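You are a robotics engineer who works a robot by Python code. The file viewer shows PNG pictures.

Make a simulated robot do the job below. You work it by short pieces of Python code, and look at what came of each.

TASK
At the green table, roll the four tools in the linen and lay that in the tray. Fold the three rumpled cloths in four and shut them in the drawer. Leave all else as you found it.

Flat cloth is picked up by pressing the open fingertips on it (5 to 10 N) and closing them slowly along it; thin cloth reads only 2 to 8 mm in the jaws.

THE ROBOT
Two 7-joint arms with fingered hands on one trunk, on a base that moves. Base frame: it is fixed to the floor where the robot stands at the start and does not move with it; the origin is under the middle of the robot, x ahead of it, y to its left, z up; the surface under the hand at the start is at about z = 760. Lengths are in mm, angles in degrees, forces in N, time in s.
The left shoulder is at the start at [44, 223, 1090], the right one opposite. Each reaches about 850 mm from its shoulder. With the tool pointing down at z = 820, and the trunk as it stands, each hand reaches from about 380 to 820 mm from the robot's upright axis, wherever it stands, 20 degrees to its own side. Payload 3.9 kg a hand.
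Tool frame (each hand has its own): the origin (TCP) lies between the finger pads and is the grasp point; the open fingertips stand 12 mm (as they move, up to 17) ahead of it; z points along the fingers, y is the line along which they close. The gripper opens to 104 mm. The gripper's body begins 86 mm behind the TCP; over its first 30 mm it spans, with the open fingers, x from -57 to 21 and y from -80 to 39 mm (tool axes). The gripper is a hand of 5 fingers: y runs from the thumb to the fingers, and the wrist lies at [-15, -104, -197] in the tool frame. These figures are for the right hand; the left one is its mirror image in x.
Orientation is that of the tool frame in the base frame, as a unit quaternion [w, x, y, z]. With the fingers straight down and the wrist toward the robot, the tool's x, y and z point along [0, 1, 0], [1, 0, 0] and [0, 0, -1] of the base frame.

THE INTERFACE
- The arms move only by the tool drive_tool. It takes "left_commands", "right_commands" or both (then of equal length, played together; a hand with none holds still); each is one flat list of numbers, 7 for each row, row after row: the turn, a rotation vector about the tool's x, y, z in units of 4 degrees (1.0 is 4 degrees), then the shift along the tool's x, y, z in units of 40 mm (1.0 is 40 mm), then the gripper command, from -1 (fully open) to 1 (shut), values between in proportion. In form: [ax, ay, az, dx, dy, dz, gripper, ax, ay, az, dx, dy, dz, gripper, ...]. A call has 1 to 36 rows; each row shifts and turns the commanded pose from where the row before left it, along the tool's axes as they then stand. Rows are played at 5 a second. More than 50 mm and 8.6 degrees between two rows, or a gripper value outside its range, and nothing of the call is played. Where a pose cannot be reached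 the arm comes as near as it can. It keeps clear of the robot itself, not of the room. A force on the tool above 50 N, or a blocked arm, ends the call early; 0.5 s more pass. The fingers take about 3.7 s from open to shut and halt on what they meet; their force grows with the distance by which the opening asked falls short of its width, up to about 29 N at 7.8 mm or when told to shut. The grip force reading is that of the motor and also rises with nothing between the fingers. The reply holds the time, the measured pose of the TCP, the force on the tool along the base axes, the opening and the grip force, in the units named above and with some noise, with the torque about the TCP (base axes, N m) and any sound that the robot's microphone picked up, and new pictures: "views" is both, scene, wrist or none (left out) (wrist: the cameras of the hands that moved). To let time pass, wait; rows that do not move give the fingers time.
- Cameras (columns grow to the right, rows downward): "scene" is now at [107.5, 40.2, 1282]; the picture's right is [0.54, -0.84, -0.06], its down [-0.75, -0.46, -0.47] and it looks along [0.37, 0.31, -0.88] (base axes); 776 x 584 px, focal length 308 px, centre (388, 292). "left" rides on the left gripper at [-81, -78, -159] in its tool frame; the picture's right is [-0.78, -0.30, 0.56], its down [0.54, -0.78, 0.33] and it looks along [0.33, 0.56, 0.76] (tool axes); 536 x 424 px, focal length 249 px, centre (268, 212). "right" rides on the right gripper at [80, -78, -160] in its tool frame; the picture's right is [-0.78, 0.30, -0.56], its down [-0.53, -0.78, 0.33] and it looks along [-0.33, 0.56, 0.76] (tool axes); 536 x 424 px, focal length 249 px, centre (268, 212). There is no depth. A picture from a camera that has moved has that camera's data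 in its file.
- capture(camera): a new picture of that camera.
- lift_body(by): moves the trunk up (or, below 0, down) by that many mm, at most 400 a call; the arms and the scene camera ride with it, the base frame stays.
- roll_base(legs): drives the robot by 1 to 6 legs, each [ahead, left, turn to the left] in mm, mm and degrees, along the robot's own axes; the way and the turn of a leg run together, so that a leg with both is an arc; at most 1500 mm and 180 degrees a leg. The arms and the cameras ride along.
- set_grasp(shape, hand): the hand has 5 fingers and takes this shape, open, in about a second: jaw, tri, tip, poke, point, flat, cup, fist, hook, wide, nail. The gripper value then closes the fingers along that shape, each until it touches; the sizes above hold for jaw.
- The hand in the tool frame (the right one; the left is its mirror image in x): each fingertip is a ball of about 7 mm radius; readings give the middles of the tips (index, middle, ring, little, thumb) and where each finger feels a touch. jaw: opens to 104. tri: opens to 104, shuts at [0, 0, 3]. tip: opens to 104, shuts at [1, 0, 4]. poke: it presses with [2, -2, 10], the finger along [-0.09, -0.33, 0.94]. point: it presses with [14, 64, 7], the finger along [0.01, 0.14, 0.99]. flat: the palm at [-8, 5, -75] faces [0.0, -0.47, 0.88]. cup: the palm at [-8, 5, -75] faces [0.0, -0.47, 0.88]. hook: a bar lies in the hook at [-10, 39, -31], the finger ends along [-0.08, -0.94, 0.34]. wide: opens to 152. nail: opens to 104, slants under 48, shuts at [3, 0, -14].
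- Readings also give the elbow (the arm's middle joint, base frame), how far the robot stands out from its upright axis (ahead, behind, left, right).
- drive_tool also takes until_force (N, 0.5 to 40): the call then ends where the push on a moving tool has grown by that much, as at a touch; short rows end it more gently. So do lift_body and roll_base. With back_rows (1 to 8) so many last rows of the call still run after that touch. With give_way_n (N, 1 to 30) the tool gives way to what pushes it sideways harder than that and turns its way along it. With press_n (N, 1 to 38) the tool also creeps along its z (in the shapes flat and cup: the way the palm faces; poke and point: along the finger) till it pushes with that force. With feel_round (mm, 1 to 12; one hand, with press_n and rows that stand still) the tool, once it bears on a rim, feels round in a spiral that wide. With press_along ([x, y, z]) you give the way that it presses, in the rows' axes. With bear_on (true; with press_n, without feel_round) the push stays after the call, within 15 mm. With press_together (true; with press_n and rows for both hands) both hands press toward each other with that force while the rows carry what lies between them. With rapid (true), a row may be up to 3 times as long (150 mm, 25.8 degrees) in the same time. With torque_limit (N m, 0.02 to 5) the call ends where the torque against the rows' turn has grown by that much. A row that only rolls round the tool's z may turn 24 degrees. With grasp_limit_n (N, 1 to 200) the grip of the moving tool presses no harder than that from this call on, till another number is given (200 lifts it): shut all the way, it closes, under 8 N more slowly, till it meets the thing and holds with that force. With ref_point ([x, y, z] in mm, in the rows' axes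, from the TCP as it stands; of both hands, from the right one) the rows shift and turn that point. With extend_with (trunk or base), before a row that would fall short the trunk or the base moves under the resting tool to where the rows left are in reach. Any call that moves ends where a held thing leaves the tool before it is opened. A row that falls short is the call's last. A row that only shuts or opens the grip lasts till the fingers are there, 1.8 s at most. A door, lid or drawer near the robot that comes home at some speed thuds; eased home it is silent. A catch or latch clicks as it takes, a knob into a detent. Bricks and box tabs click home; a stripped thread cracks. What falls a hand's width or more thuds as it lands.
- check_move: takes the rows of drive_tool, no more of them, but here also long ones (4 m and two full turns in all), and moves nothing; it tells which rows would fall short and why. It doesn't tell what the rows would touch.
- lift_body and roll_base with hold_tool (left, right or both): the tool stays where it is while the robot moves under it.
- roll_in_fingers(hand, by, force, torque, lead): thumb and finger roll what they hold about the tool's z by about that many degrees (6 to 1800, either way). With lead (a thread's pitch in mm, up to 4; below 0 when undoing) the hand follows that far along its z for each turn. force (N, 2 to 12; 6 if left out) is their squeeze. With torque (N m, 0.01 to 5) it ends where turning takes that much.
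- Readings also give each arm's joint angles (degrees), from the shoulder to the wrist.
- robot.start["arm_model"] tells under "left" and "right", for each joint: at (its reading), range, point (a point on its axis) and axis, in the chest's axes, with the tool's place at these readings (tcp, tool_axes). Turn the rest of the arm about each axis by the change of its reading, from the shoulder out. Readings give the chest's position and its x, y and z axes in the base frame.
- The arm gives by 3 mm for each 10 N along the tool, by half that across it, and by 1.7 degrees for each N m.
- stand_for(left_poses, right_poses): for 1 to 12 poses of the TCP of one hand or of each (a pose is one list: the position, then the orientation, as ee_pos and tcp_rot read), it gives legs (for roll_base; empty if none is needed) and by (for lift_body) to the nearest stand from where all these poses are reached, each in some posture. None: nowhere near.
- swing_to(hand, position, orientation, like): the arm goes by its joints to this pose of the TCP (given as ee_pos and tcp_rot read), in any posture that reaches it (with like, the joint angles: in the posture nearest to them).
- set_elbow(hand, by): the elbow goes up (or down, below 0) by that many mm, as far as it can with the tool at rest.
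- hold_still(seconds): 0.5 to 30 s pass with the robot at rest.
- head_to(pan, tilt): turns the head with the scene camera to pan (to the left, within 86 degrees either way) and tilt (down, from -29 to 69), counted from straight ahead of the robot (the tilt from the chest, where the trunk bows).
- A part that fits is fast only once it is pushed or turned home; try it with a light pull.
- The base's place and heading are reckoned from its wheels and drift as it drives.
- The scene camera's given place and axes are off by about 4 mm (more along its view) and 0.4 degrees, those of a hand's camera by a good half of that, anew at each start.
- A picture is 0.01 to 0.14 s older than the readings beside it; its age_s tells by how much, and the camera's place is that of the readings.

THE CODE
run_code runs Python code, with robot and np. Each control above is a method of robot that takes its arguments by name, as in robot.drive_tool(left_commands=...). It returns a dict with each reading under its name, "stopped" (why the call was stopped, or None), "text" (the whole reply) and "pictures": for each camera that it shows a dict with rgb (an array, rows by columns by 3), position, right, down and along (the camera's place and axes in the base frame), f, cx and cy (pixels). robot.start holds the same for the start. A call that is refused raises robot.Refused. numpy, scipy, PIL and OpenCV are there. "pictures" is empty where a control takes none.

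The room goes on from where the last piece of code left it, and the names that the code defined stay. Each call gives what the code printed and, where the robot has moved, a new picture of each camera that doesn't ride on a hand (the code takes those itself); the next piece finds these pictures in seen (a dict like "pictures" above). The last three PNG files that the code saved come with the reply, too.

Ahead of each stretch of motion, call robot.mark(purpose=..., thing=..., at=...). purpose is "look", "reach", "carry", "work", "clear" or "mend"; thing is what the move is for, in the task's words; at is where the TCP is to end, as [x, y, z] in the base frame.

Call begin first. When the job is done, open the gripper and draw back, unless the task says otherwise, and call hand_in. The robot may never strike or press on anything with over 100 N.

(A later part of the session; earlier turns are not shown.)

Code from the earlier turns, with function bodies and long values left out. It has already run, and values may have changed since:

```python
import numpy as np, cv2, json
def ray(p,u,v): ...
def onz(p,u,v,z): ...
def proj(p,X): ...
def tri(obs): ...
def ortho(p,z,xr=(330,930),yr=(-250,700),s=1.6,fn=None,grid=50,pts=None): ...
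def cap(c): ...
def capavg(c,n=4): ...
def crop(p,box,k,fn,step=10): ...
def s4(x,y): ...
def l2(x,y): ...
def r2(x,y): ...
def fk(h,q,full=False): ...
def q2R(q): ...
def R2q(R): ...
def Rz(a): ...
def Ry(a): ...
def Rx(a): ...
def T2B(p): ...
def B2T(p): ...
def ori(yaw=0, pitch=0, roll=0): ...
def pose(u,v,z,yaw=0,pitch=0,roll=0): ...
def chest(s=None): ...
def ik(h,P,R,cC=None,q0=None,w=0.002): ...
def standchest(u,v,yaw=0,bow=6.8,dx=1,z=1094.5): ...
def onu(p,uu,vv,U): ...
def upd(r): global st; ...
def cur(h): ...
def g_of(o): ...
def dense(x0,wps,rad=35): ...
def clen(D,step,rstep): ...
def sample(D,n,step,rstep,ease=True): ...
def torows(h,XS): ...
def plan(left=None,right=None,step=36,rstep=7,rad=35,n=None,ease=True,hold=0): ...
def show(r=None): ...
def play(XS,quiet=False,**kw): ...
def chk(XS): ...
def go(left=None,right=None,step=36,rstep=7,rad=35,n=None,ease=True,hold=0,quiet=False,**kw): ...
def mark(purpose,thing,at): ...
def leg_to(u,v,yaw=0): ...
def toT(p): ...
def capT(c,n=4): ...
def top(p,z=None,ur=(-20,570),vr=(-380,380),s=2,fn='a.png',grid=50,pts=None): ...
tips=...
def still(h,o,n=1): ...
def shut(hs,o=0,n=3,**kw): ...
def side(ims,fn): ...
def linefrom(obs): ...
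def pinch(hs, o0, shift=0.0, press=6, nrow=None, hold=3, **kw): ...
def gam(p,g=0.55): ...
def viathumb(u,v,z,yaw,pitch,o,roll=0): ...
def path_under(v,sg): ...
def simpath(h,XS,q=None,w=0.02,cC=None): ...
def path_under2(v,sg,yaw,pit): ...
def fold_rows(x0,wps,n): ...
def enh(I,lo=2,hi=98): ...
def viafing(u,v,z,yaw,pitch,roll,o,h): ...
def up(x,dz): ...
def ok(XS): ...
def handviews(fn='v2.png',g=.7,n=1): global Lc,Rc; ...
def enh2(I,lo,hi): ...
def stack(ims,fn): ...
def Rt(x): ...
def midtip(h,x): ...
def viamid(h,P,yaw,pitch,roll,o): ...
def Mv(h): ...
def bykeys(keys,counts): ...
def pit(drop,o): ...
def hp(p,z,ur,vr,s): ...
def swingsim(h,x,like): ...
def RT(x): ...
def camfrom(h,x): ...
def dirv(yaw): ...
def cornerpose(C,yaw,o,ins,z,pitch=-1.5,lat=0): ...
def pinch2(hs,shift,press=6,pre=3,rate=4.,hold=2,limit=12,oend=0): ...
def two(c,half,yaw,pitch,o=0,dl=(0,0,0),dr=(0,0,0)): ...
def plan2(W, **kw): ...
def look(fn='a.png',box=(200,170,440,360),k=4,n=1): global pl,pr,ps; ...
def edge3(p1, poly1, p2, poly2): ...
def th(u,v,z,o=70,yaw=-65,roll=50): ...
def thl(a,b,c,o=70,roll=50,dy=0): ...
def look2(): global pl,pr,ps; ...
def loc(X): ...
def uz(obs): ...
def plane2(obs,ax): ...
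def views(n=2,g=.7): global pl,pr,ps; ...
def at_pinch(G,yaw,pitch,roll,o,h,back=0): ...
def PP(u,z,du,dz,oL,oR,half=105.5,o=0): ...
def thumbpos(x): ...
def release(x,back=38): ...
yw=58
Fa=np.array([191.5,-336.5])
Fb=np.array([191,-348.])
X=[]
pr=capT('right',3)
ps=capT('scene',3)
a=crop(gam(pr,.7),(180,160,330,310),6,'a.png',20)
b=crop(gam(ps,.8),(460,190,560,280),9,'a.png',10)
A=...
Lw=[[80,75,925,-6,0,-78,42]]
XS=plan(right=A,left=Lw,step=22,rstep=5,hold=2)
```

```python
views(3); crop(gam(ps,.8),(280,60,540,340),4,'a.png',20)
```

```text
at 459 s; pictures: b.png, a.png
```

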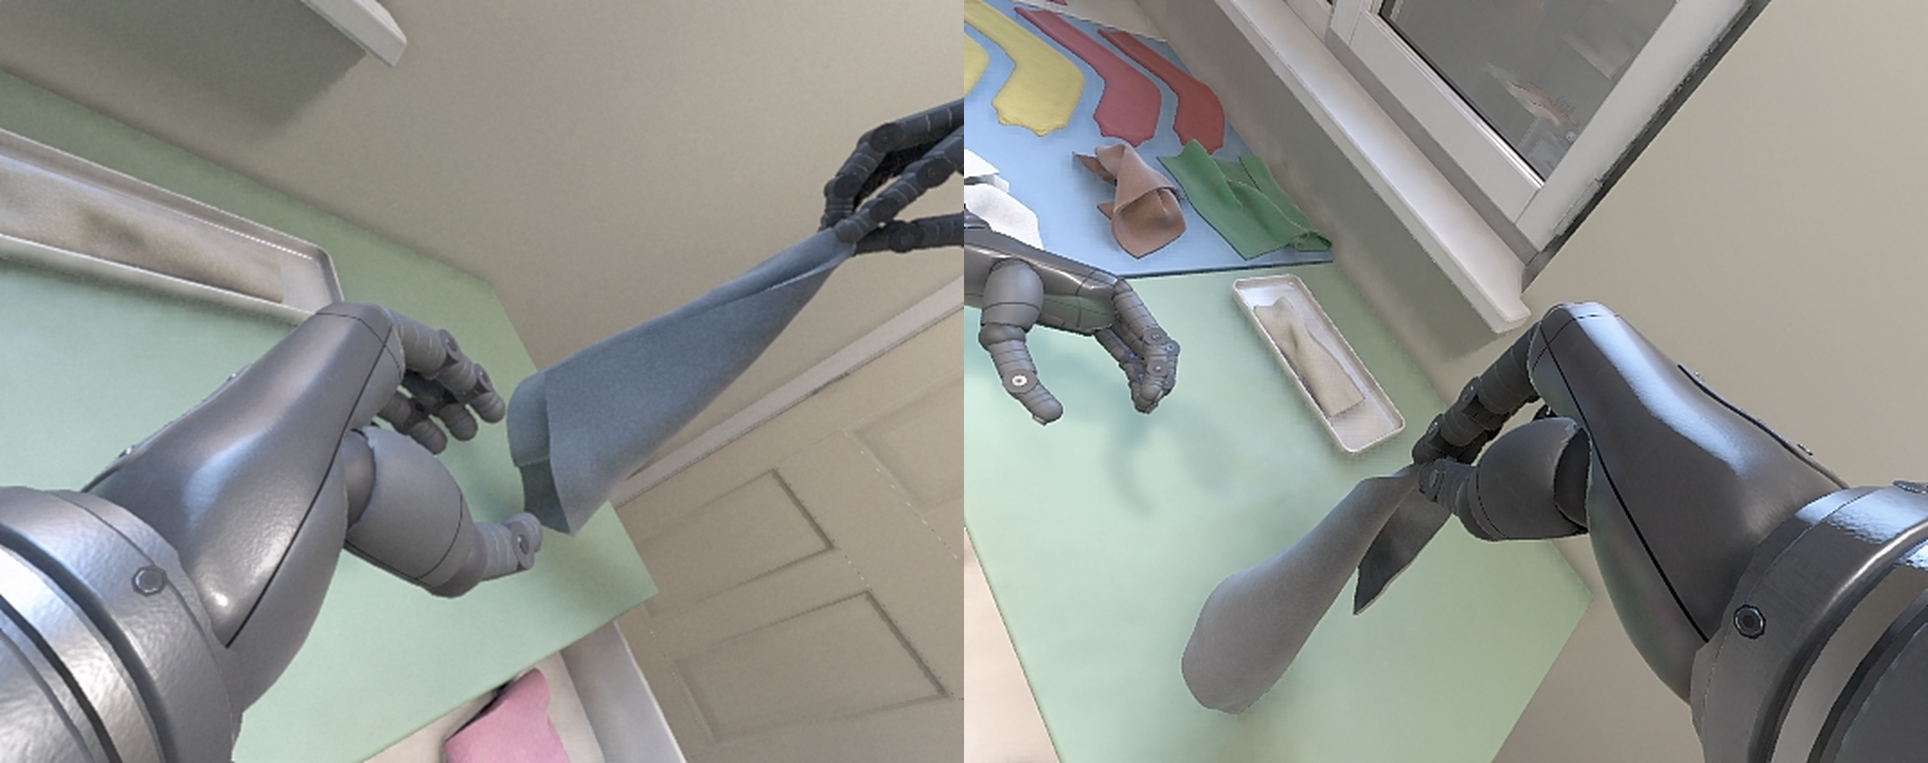

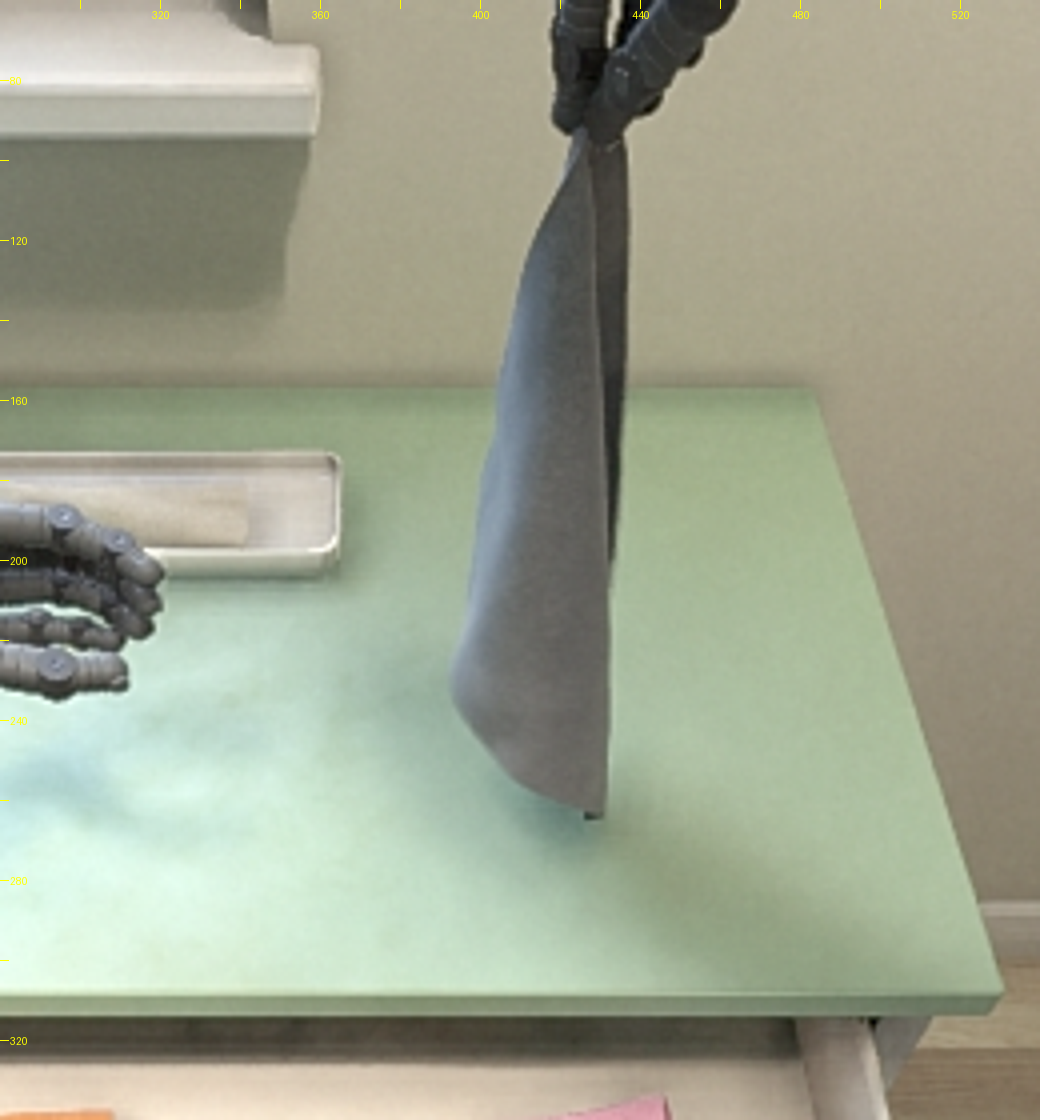

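```python
pl=capT('left',6); pr=capT('right',6); ps=capT('scene',6)
a=crop(gam(pl,.7),(270,110,490,310),5,'a.png',10); b=crop(gam(pr,.7),(110,240,290,410),4,'a.png',10); side([a,b],'a.png')
a=crop(gam(ps,.7),(380,80,450,275),5,'b.png',10); b=crop(gam(pl,.5),(430,95,500,165),12,'b.png',10); side([a,b],'b.png')
```

```text
at 459 s; pictures: a.png, b.png
```

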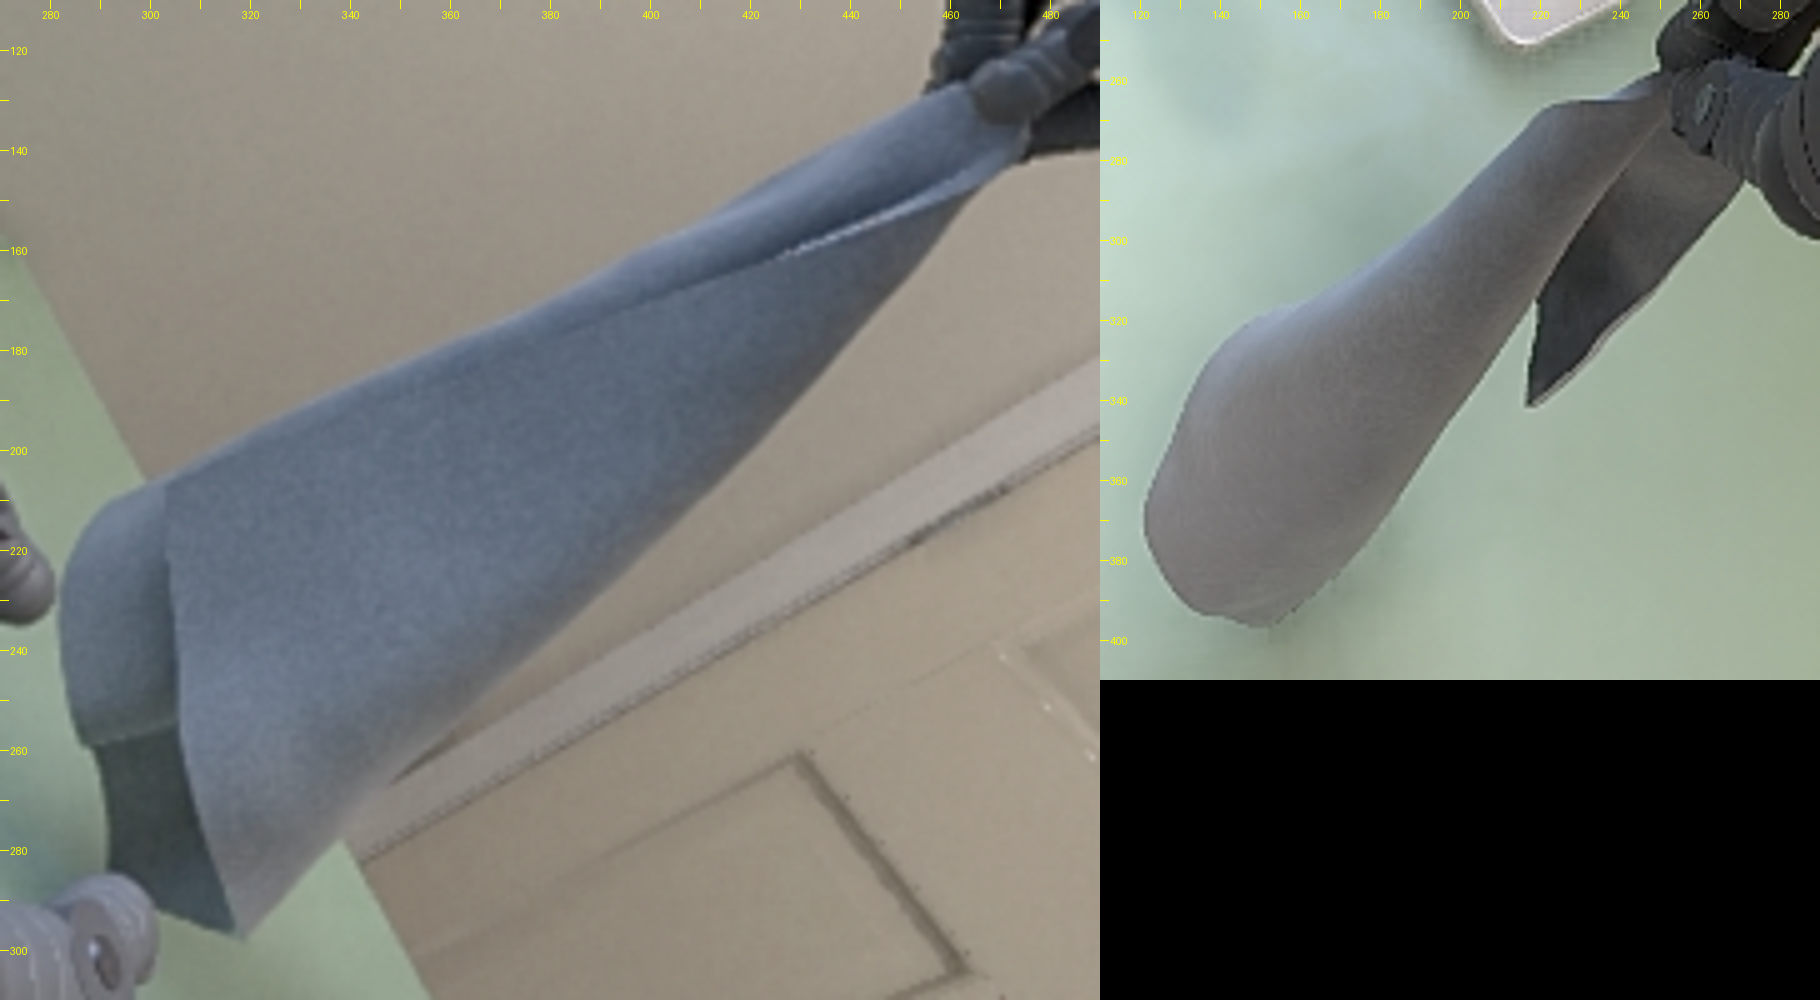

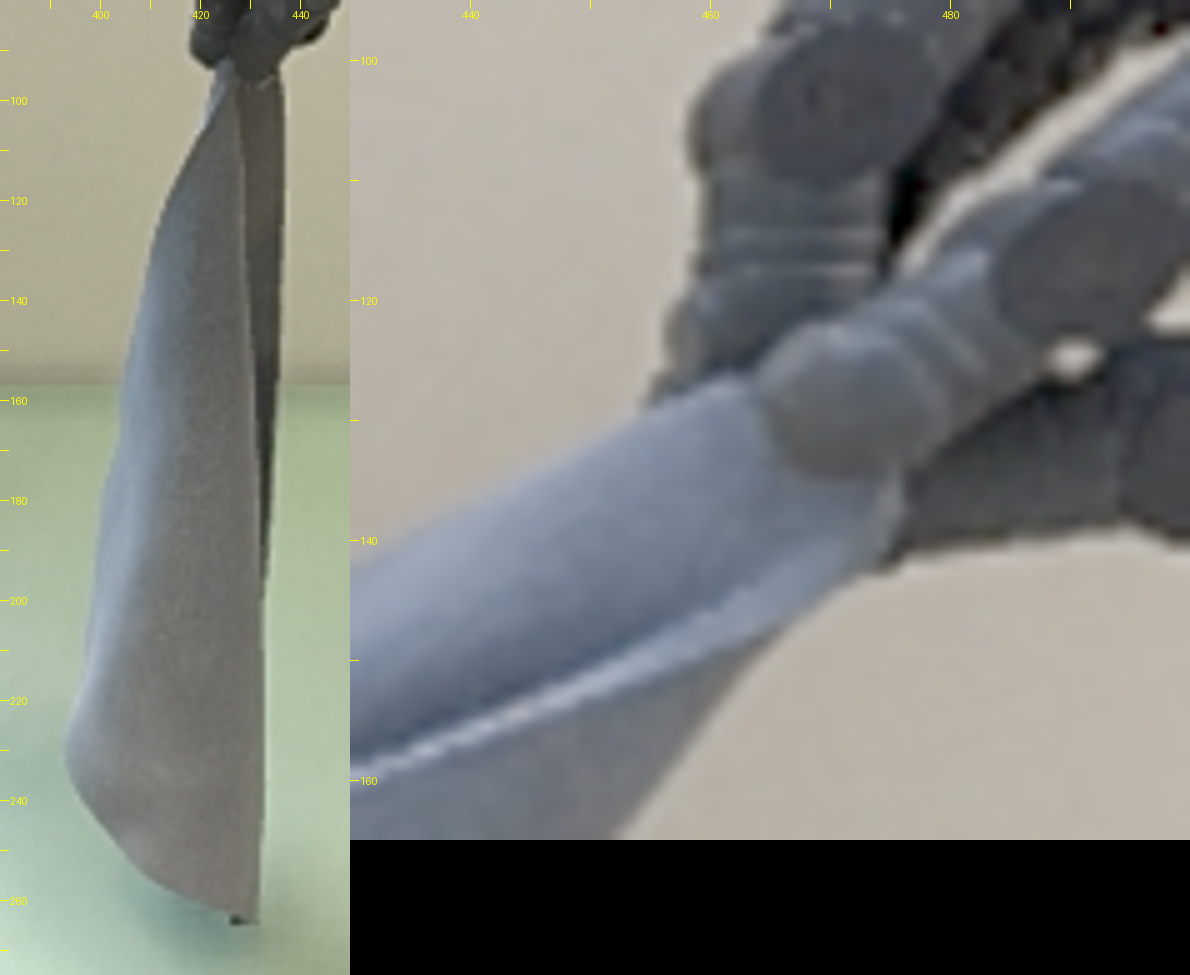

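```python
c=cur('right'); Pn=c[:3]+RT(c)@np.array([0,0,3.5]); print(Pn)
def ray_pts(p,x,y,vs):
    o,d=ray(p,x,y); return [o+d*(v-o[1])/d[1] for v in vs]
for X in ray_pts(pl,302.5,206.5,(-60,-75,-90,-105,-120,-135)): print(X.round(0),round(np.linalg.norm(X-Pn)),proj(ps,X).round(0),proj(pr,X).round(0))
print('lower edge'); 
print(edge3(pl,[(305,235),(306,255),(309,272),(314,287),(318.5,297)],ps,[(398,212),(395,222),(393,230),(396,238),(402,247),(410,255),(420,260),(431.5,263)]))
print(edge3(pl,[(305,235),(306,255),(309,272),(314,287),(318.5,297)],pr,[(160,316),(148,319),(137,329),(128,347),(121,368),(125,382),(134,392),(150,396.5),(158,392)]))
print('G3 ray'); o,d=ray(pr,217.5,341.5)
for t in np.arange(300,460,20):
    X=o+d*t; print(X.round(0),round(np.linalg.norm(X-Pn)),proj(ps,X).round(0),proj(pl,X).round(0))
print('upper edge',edge3(pl,[(470,143),(450,152),(430,160),(410,166)],ps,[(425,94),(421,104),(414,118),(410.5,130),(407,150),(404,165)]))
```

```text
[ 136.7 -113.4 1101. ]
[172. -60. 906.] 205 [388. 193.] [190. 283.]
[181. -75. 899.] 210 [396. 193.] [198. 291.]
[189. -90. 892.] 217 [403. 194.] [207. 298.]
[ 197. -105.  885.] 224 [410. 194.] [215. 306.]
[ 205. -120.  878.] 233 [417. 194.] [223. 313.]
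[ 214. -135.  871.] 243 [423. 195.] [230. 320.]
lower edge
[[ 144.5  -78.9  878.8]
 [ 116.9  -71.4  869.7]
 [  96.2  -75.2  859.6]
 [  78.9  -90.3  847.1]
 [  68.4 -116.2  830.8]]
[[ 134.1  -73.4  879.9]
 [ 116.4  -69.9  870.5]
 [  96.2  -75.1  859.7]
 [  79.   -91.2  846.5]
 [  69.1 -117.2  830.2]]
G3 ray
[ 131. -145.  975.] 130 [438. 174.] [384. 209.]
[ 140. -146.  957.] 148 [436. 181.] [370. 212.]
[ 148. -146.  939.] 166 [435. 187.] [357. 215.]
[ 156. -147.  920.] 185 [434. 192.] [345. 217.]
[ 164. -148.  902.] 204 [433. 197.] [334. 220.]
[ 173. -148.  884.] 223 [432. 202.] [323. 222.]
[ 181. -149.  866.] 242 [431. 207.] [313. 224.]
[ 189. -150.  848.] 261 [430. 211.] [304. 226.]
upper edge [[ 124.5 -106.2 1091.5]
 [ 126.5  -98.3 1072.5]
 [ 131.1  -94.4 1053.9]
 [ 138.7  -92.8 1035.3]]
at 459 s; pictures: none, as the robot has not moved
```

```python
A=[[105,-118,1108,70,15,8,0],[75,-115,1108,105,15,8,0]]
Lw=[at_pinch([66,-72,908],-28,0,-80,36,'left',95)]
mark('reach','grey cloth',Lw[-1])
XS=plan(right=A,left=Lw,step=22,rstep=5,hold=2)
print(len(XS['right']))
for h in XS:
    for x,(q,e) in list(zip(XS[h],simpath(h,XS[h])))[::4]: print(x.round(0),q,e)
if ok(XS): r=play(XS)
```

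```text
18
[ 82.  73. 925.  -7.   0. -78.  42.] [ 57  56 -60  94 145 -27   4] 0.0
[ 90.  56. 925. -13.   0. -79.  40.] [ 60  51 -60  86 145 -36   2] 0.0
[ 99.  39. 926. -19.   0. -79.  38.] [ 63  45 -61  78 145 -44   0] 0.0
[107.  22. 927. -25.   0. -80.  37.] [ 66  39 -61  69 146 -53  -2] 0.0
[111.  13. 927. -28.   0. -80.  36.] [ 68  35 -62  63 146 -58  -3] 0.0
[ 134. -115. 1105.   38.   15.    8.    0.] [105  33 -70  83  88 -63  17] 0.0
[ 117. -117. 1107.   57.   15.    8.    0.] [101  31 -63  75 104 -69 -10] 0.0
[ 100. -117. 1108.   76.   15.    8.    0.] [100  26 -59  64 114 -82 -31] 0.0
[  83. -116. 1108.   95.   15.    8.    0.] [102  18 -57  49 120 -97 -49] 0.0
[  75. -115. 1108.  105.   15.    8.    0.] [ 103   13  -57   40  122 -106  -58] 0.0
L [111.4  12.2 927.1 -28.   -0.2 -79.8] w 37.3 gf 0.0 F [-0.6, -0.1, -0.7] q [ 65  34 -55  64 139 -59   1]
R [  74.4 -115.1 1108.4  104.9   15.1    7.8] w 0.0 gf 14.0 F [-0.2, 0.1, -0.9] q [ 103   14  -57   42  122 -105  -57]
t 463.0 stopped: None
  | left joints allow a turn about the tool's z of: [50.0, -100.0] | right joints allow a turn about the tool's z of: [190.0, -10.0]
at 463 s; pictures: scene
```

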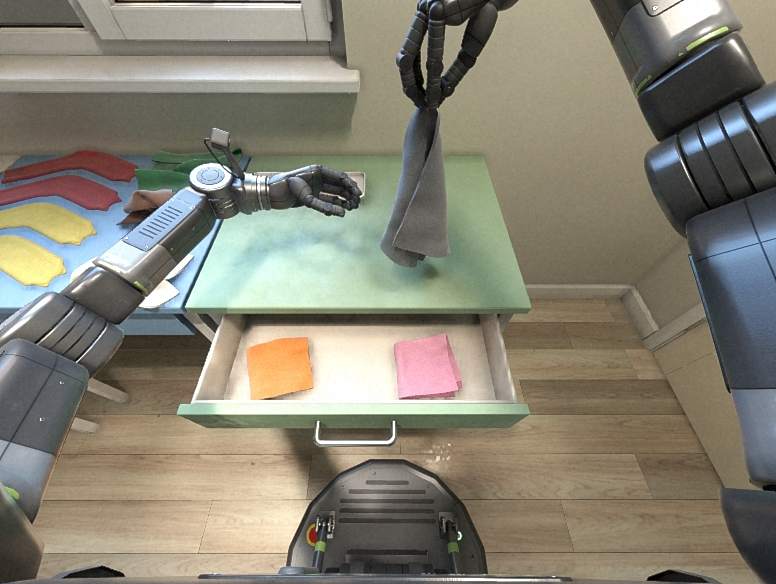

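```python
views(4); crop(gam(ps,.7),(300,60,520,320),4,'a.png',20)
```

```text
at 465 s; pictures: b.png, a.png
```

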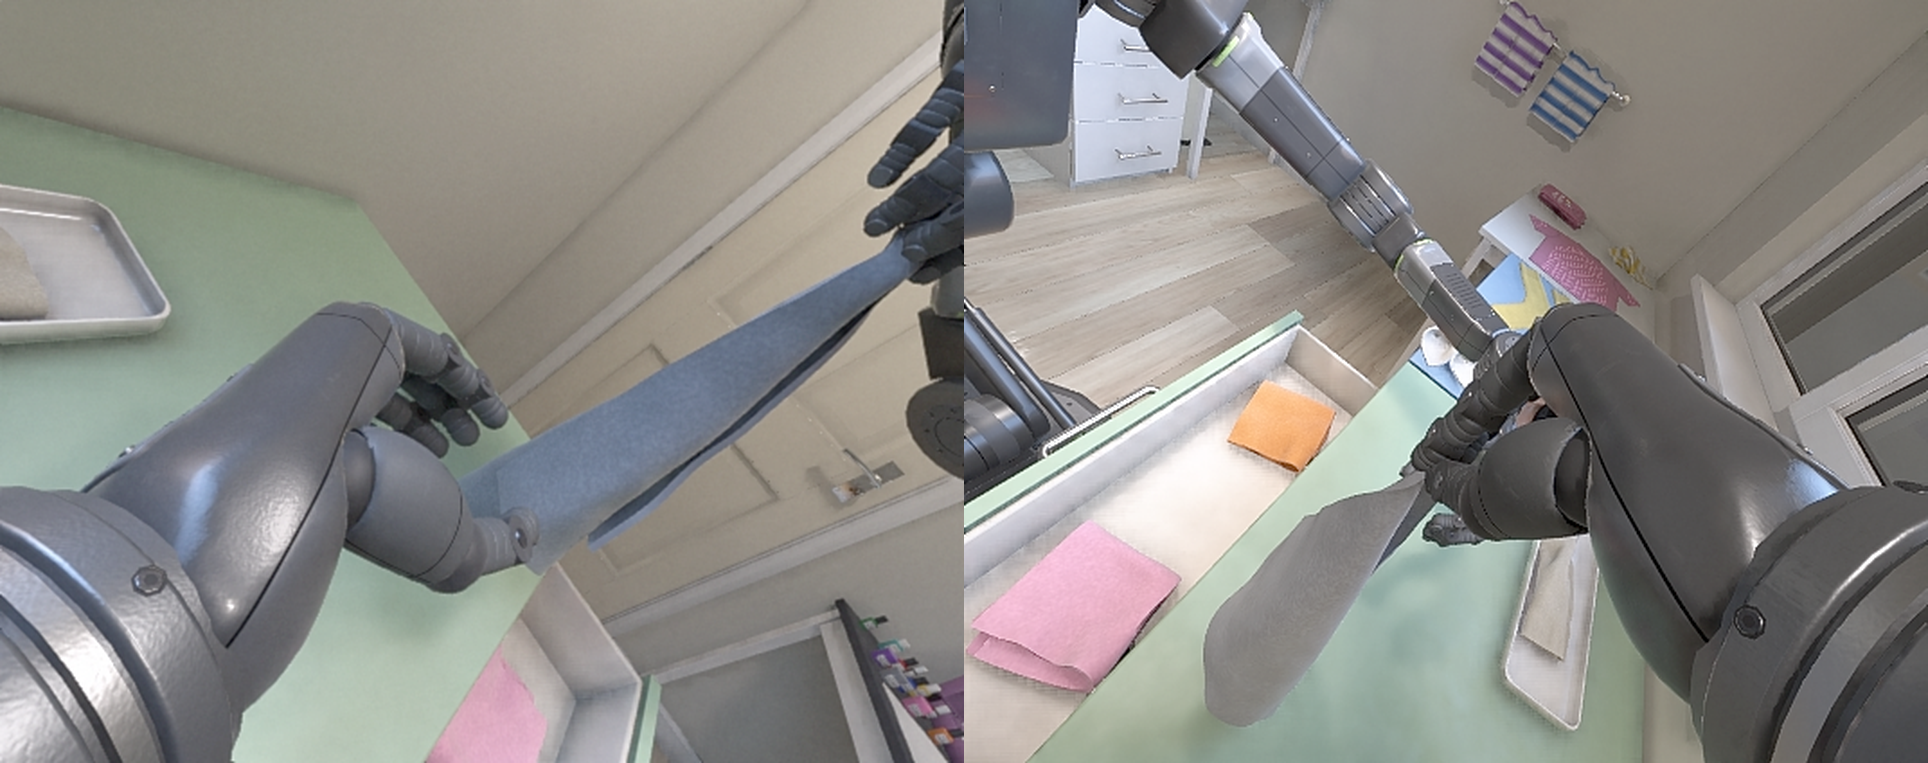

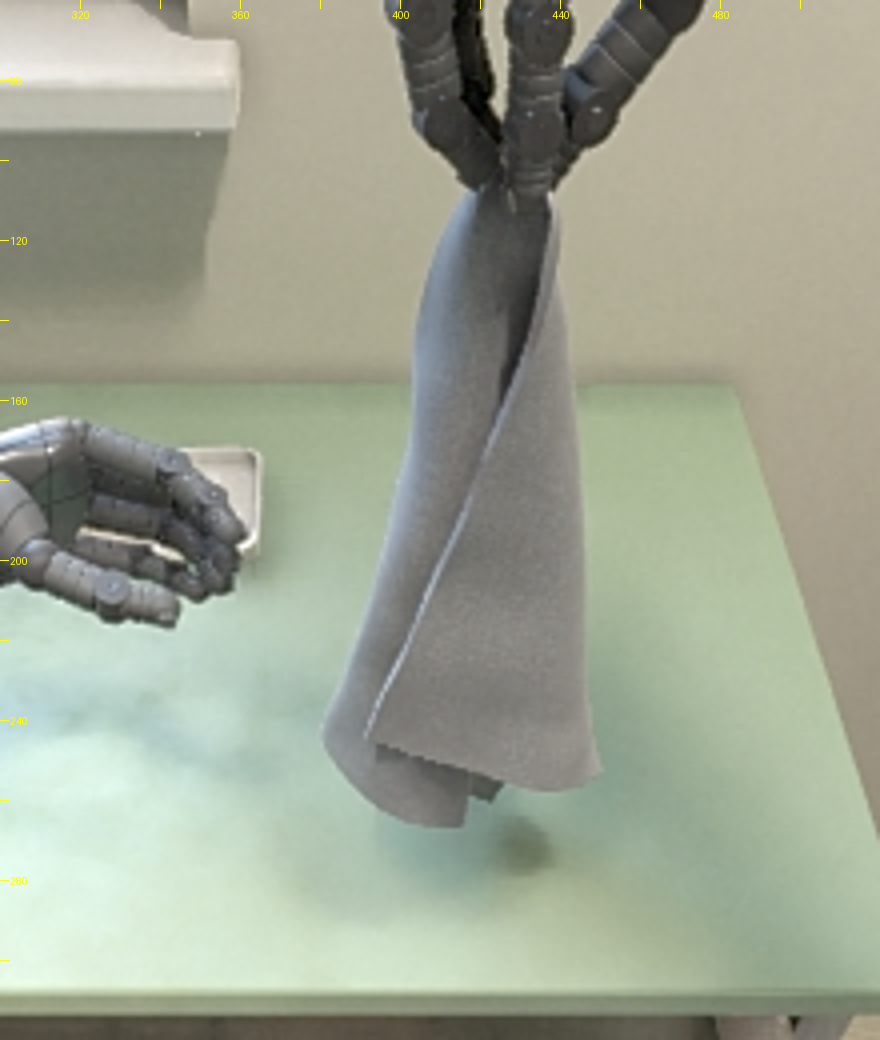

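```python
pl=capT('left',6); pr=capT('right',6); ps=capT('scene',6); PR2=pr
a=crop(gam(pl,.6),(250,200,430,330),6,'a.png',10); b=crop(gam(pr,.7),(125,255,265,410),5,'a.png',10); side([a,b],'a.png')
a=crop(gam(ps,.7),(372,170,457,275),8,'b.png',10); b=crop(gam(pr,.8),(0,200,220,400),5,'b.png',10); side([a,b],'b.png')
```

```text
at 465 s; pictures: a.png, b.png
```

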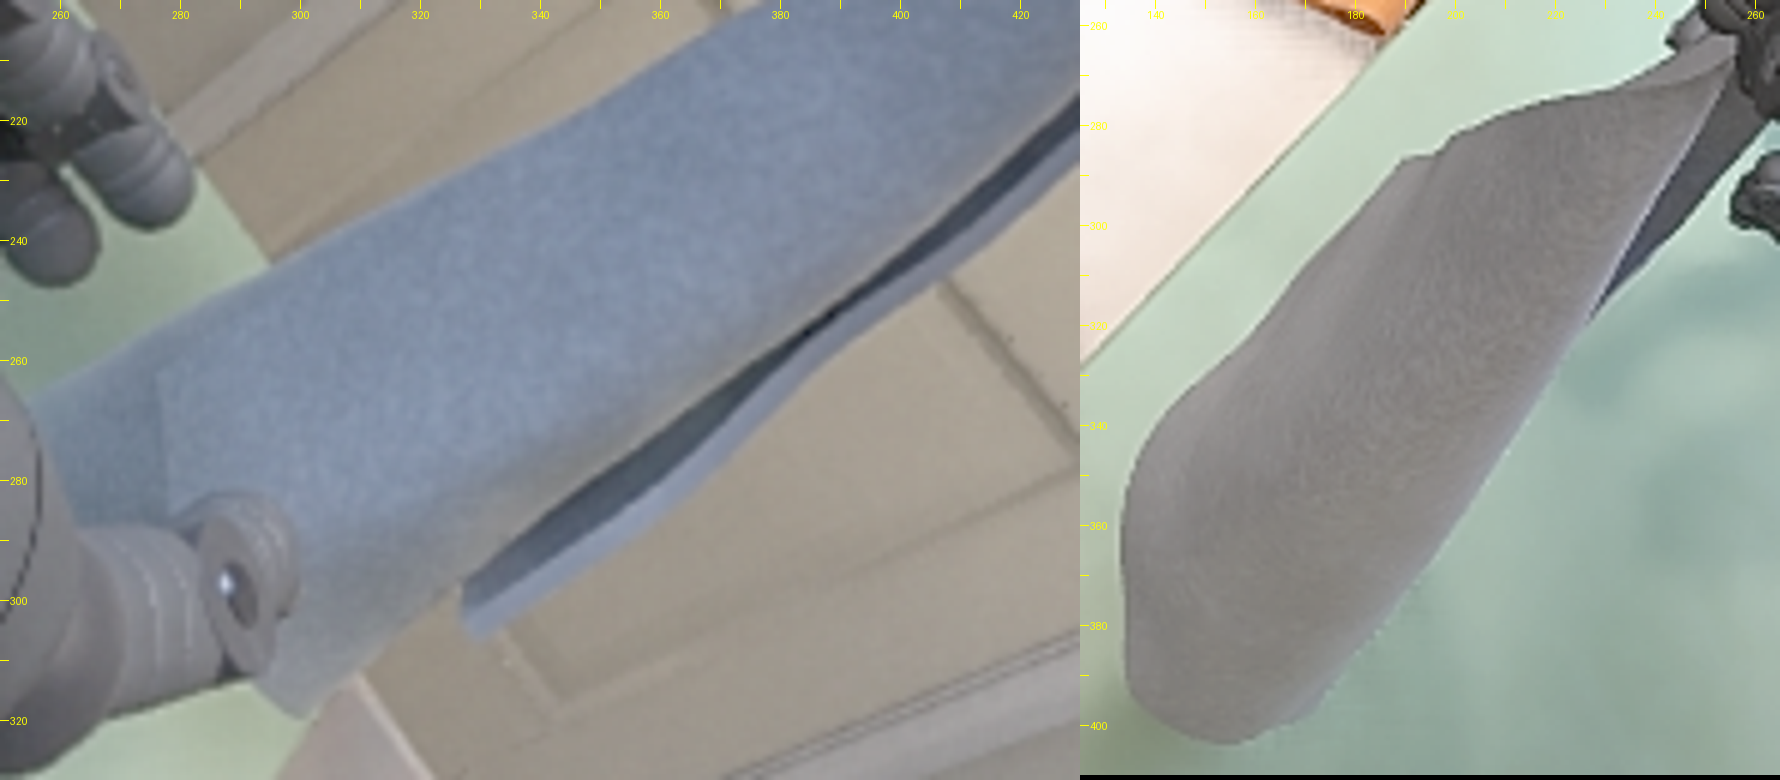

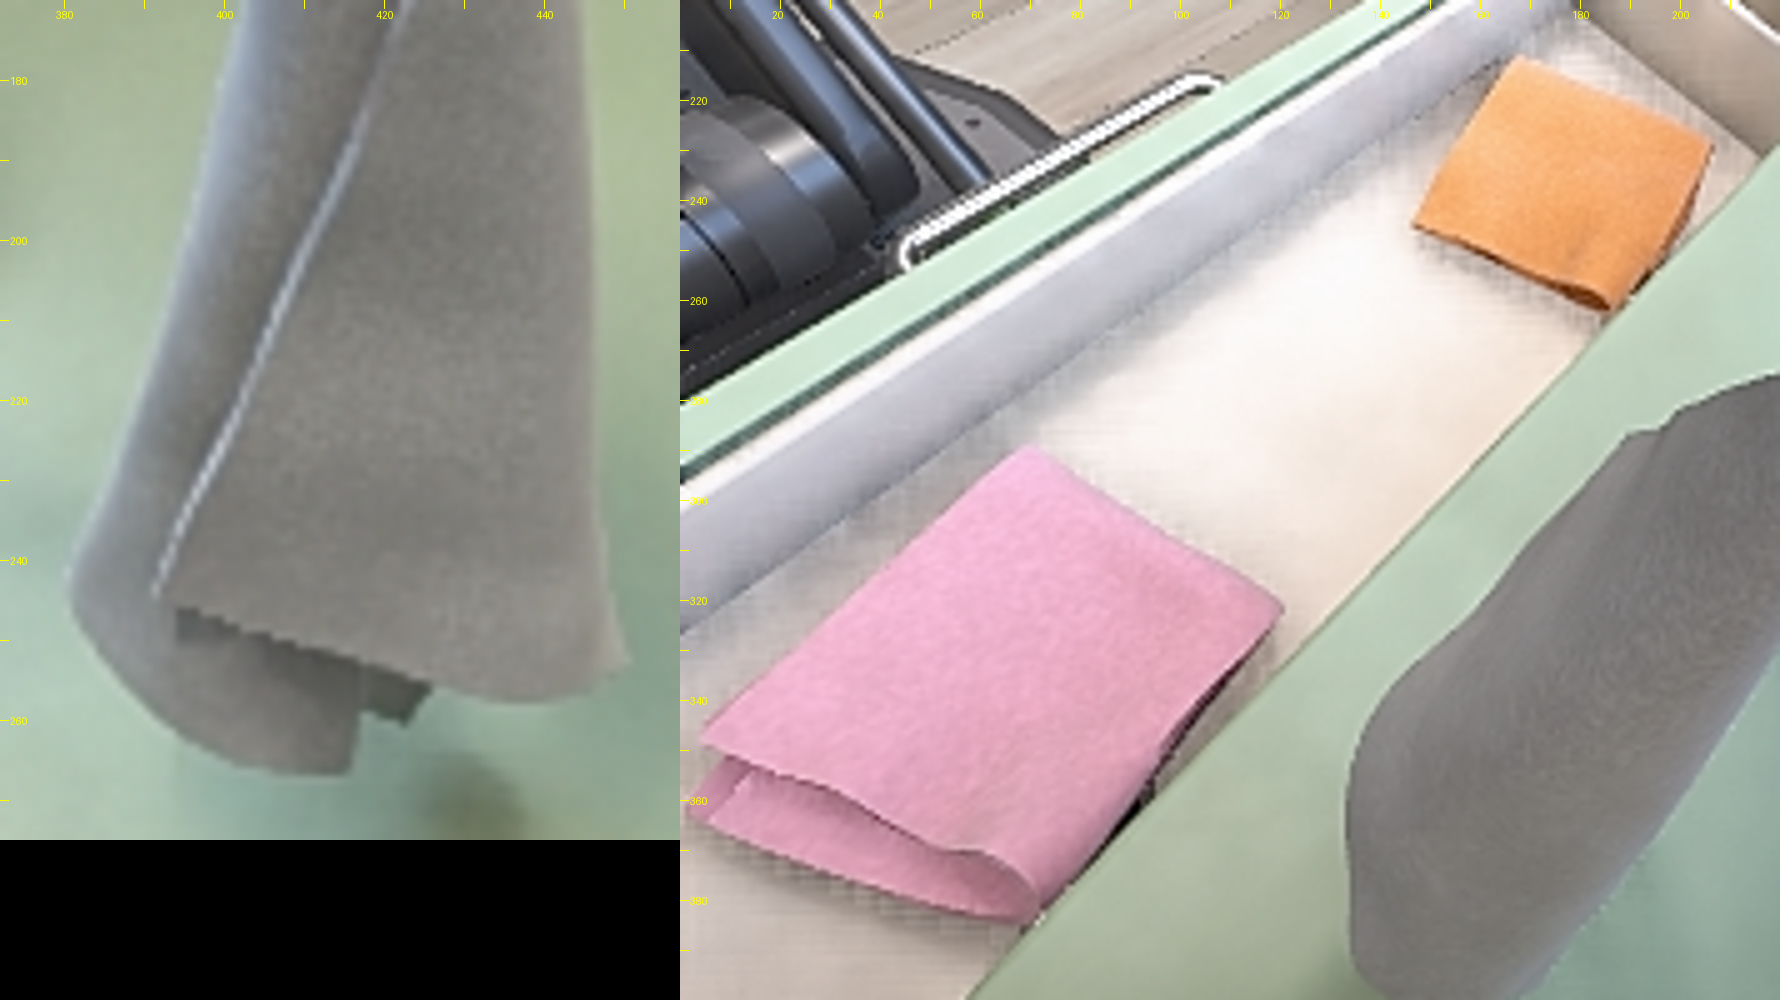

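```python
print('G1',tri([(pl,329,305),(ps,391.7,244.5)]),tri([(pl,329,305),(ps,391.7,244.5),(pr,190,286.5)]))
e1s=[(391.7,244.5),(395,235),(400,224),(405,213),(411,200),(417,186),(423,170)]
e1l=[(329,305),(345,295),(360,285),(372,273),(385,260),(400,250),(415,240),(430,226),(460,200)]
print(edge3(ps,e1s,pl,e1l))
e2s=[(391.7,244.5),(398,246),(406,249),(415,252),(425,256),(437,257.5),(446,256),(450,252)]
e2r=[(190,286.5),(180,298),(170,308),(158,323),(146,334),(137,344),(133,360),(134,380),(136,395),(145,402),(156,403.5)]
print(edge3(ps,e2s,pr,e2r))
print('flute low',tri([(pl,299,319.5),(ps,415,266.5)]))
# flute's near face: silhouette ray of the left camera, met by scene rays
for a,b in (((335,291),(388,240)),((320,302),(392,254)),((350,280),(396,228))):
    print(tri([(pl,*a),(ps,*b)]))
print(edge3(ps,[(381,242),(384,251),(392,259),(402,265),(415,266.5)],pl,[(276,262),(277,285),(283,300),(292,313),(299,319.5)]))
print('cam',pl['position'])
```

```text
G1 (array([ 37.8, -66.4, 900. ]), [array([-0.1,  0.3]), array([ 0.1, -0.2])]) (array([ 38.9, -63.6, 901.6]), [array([-0.2,  0.1]), array([-1.5, -1.3]), array([-2.4,  1. ])])
[[  37.8  -66.4  900. ]
 [  38.2  -71.5  921.8]
 [  39.8  -79.1  944.6]
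 [  43.6  -86.4  963.9]
 [  44.9  -94.4  987.8]
 [  46.5 -101.7 1011.4]
 [  50.2 -108.5 1034.7]]
[[  40.4  -66.3  896.7]
 [  40.3  -77.4  893.1]
 [  38.8  -91.6  887.2]
 [  38.9 -107.9  879.3]
 [  37.2 -126.7  870.5]
 [ 108.8 -166.   785.4]
 [  65.5 -172.5  838.7]
 [  74.8 -180.6  840.3]]
flute low (array([  33.4, -106.3,  835.9]), [array([ 1.5, -6.1]), array([-2.4,  3.3])])
(array([ 43.8, -62.7, 912.2]), [array([-1.3,  6.1]), array([ 1.7, -3.3])])
(array([ 38.1, -70.7, 884.4]), [array([-1.4,  7. ]), array([ 2.1, -3.6])])
(array([ 46.7, -73.8, 931.7]), [array([-0.4,  1.7]), array([ 0.4, -1. ])])
[[  72.2  -46.7  870.3]
 [  54.2  -52.4  865.3]
 [  42.9  -67.3  855.8]
 [  41.3  -86.3  840.5]
 [  55.1 -113.2  819.6]]
cam [ 109.7  175.1 1036.1]
at 465 s; pictures: none, as the robot has not moved
```

```python
Lw=[[20,-10,885,-8,0,-88,50],[-10,-55,870,-2,0,-90,50],[-8,-84,869,0,0,-90,50],[36,-84,869,0,0,-90,50]]
mark('reach','grey cloth',[36,-84,912])
XS=plan(left=Lw,step=16,rstep=5,rad=14,hold=1)
print(len(XS['left']))
for x,(q,e) in list(zip(XS['left'],simpath('left',XS['left'])))[::3]: print(x.round(0),q,e)
if ok(XS): r=play(XS)
print(tips('left').round(1))
views(2,.6); crop(gam(ps,.7),(330,150,480,300),6,'a.png',10)
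```

```text
18
[104.  10. 924. -26.  -0. -80.  37.] [ 63  35 -55  68 140 -56   1] 0.0
[ 66.   1. 906. -18.  -0. -84.  43.] [ 52  43 -53  87 140 -38   4] 0.0
[ 28.  -8. 889. -10.  -0. -87.  49.] [ 40  47 -51 101 140 -22   2] 0.0
[  1. -39. 875.  -4.   0. -89.  50.] [ 34  45 -52 108 138  -8   0] 0.0
[ -6. -79. 869.  -0.   0. -90.  50.] [ 36  41 -59 111 137   4  -2] 0.0
[ 31. -84. 869.   0.   0. -90.  50.] [ 40  37 -59 103 138   1  -1] 0.0
L [ 35.6 -83.6 869.2  -0.2  -0.2 -90. ] w 48.9 gf 0.1 F [-0.6, -0.2, -0.3] q [ 41  37 -59 102 132   0   5]
R [  74.8 -115.7 1107.4  104.9   15.1    7.8] w 0.0 gf 13.9 F [-0.2, 0.3, -1.2] q [ 103   14  -57   42  122 -105  -58]
t 469.0 stopped: None
  | left joints allow a turn about the tool's z of: [170.0, -190.0]
[[ 67.8 -87.6 875.3]
 [ 68.  -87.8 857.9]
 [ 67.9 -85.8 840.6]
 [ 70.  -72.1 826.1]
 [  3.8 -85.7 869.7]]
at 471 s; pictures: scene, b.png, a.png
```

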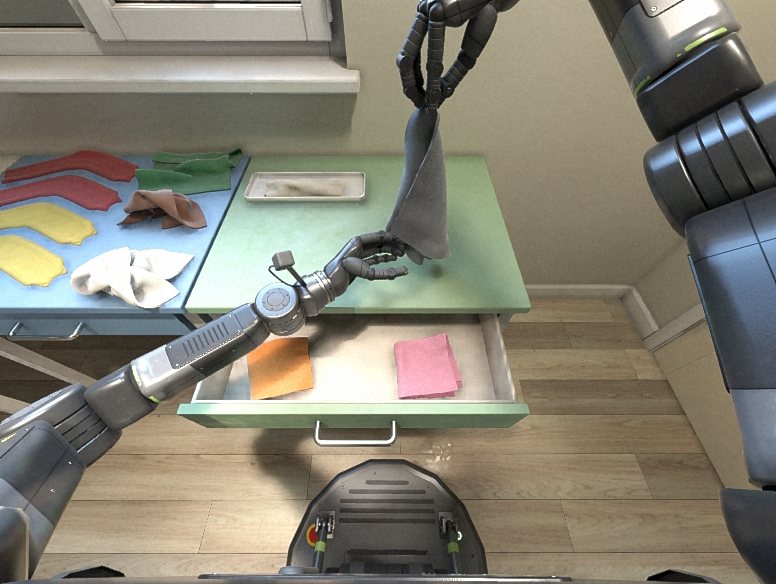

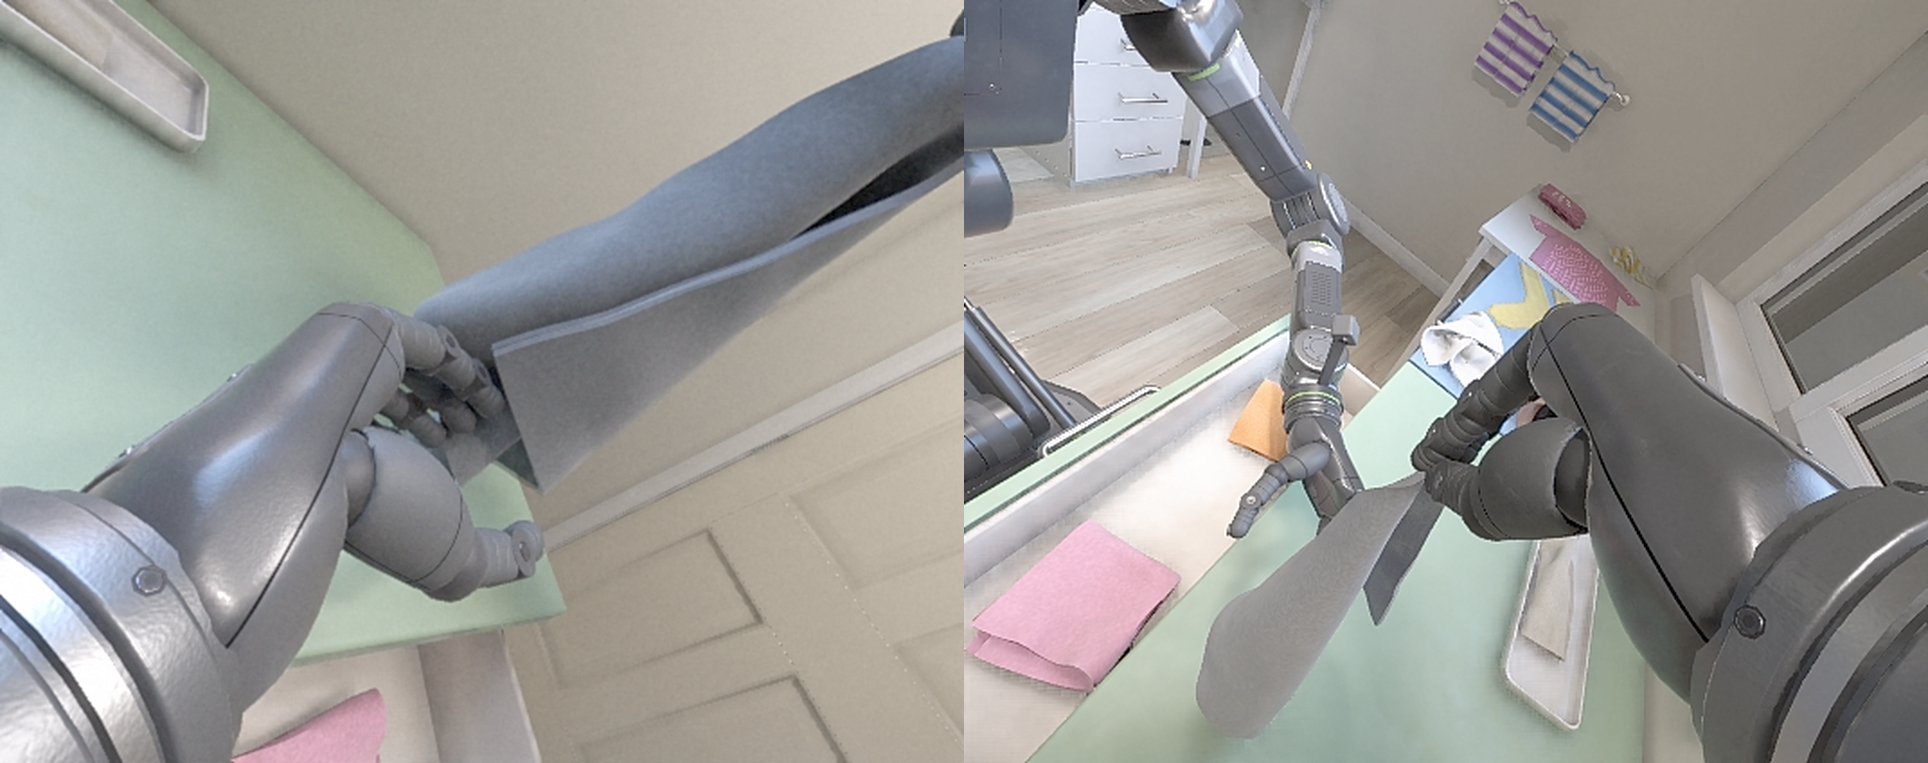

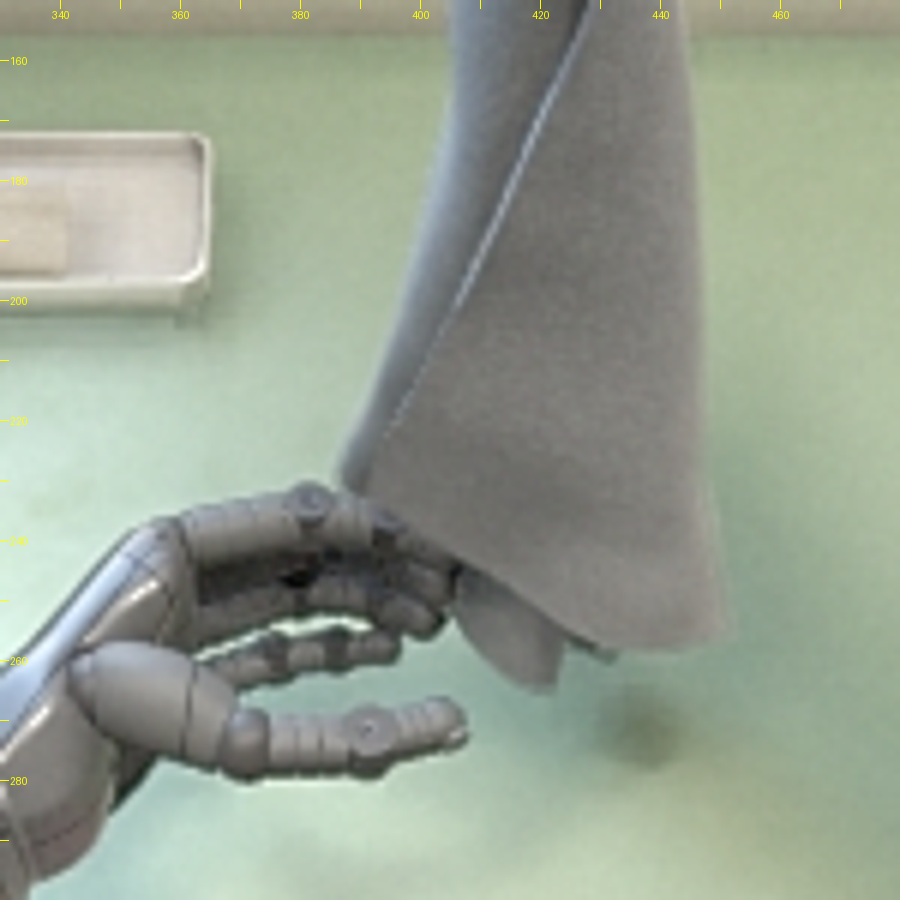

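```python
pl=capT('left',5); ps=capT('scene',5)
print('G1',tri([(pl,274.5,191.5),(ps,391,230.5)]))
print(edge3(pl,[(274.5,192),(277,203),(281,218),(287,237),(295,257),(301,272)],ps,[(391,231),(398,237),(407,243.5),(416,249),(425,255),(433,258.5),(445,257.5),(451,255)]))
print(edge3(ps,[(391,230.5),(396,220),(402,207),(410,192),(418,174)],pl,[(274.5,191.5),(295,185),(320,178),(345,169),(375,158),(410,144),(440,133)]))
crop(gam(pl,.55),(210,140,370,290),8,'a.png',10)
```

```text
G1 (array([ 73.2, -65.3, 899.2]), [array([-0.1,  0.8]), array([-0.1, -0.3])])
[[  72.5  -65.2  899. ]
 [  67.7  -71.1  895.8]
 [  61.3  -82.   890. ]
 [  53.   -98.9  882.1]
 [  42.8 -119.7  873.8]
 [  35.8 -141.4  865.3]]
[[  73.2  -65.3  899.2]
 [  68.6  -73.8  927.2]
 [  64.4  -82.8  958.4]
 [  63.5  -94.1  988.1]
 [  64.  -105.  1017.3]]
at 471 s; pictures: a.png
```

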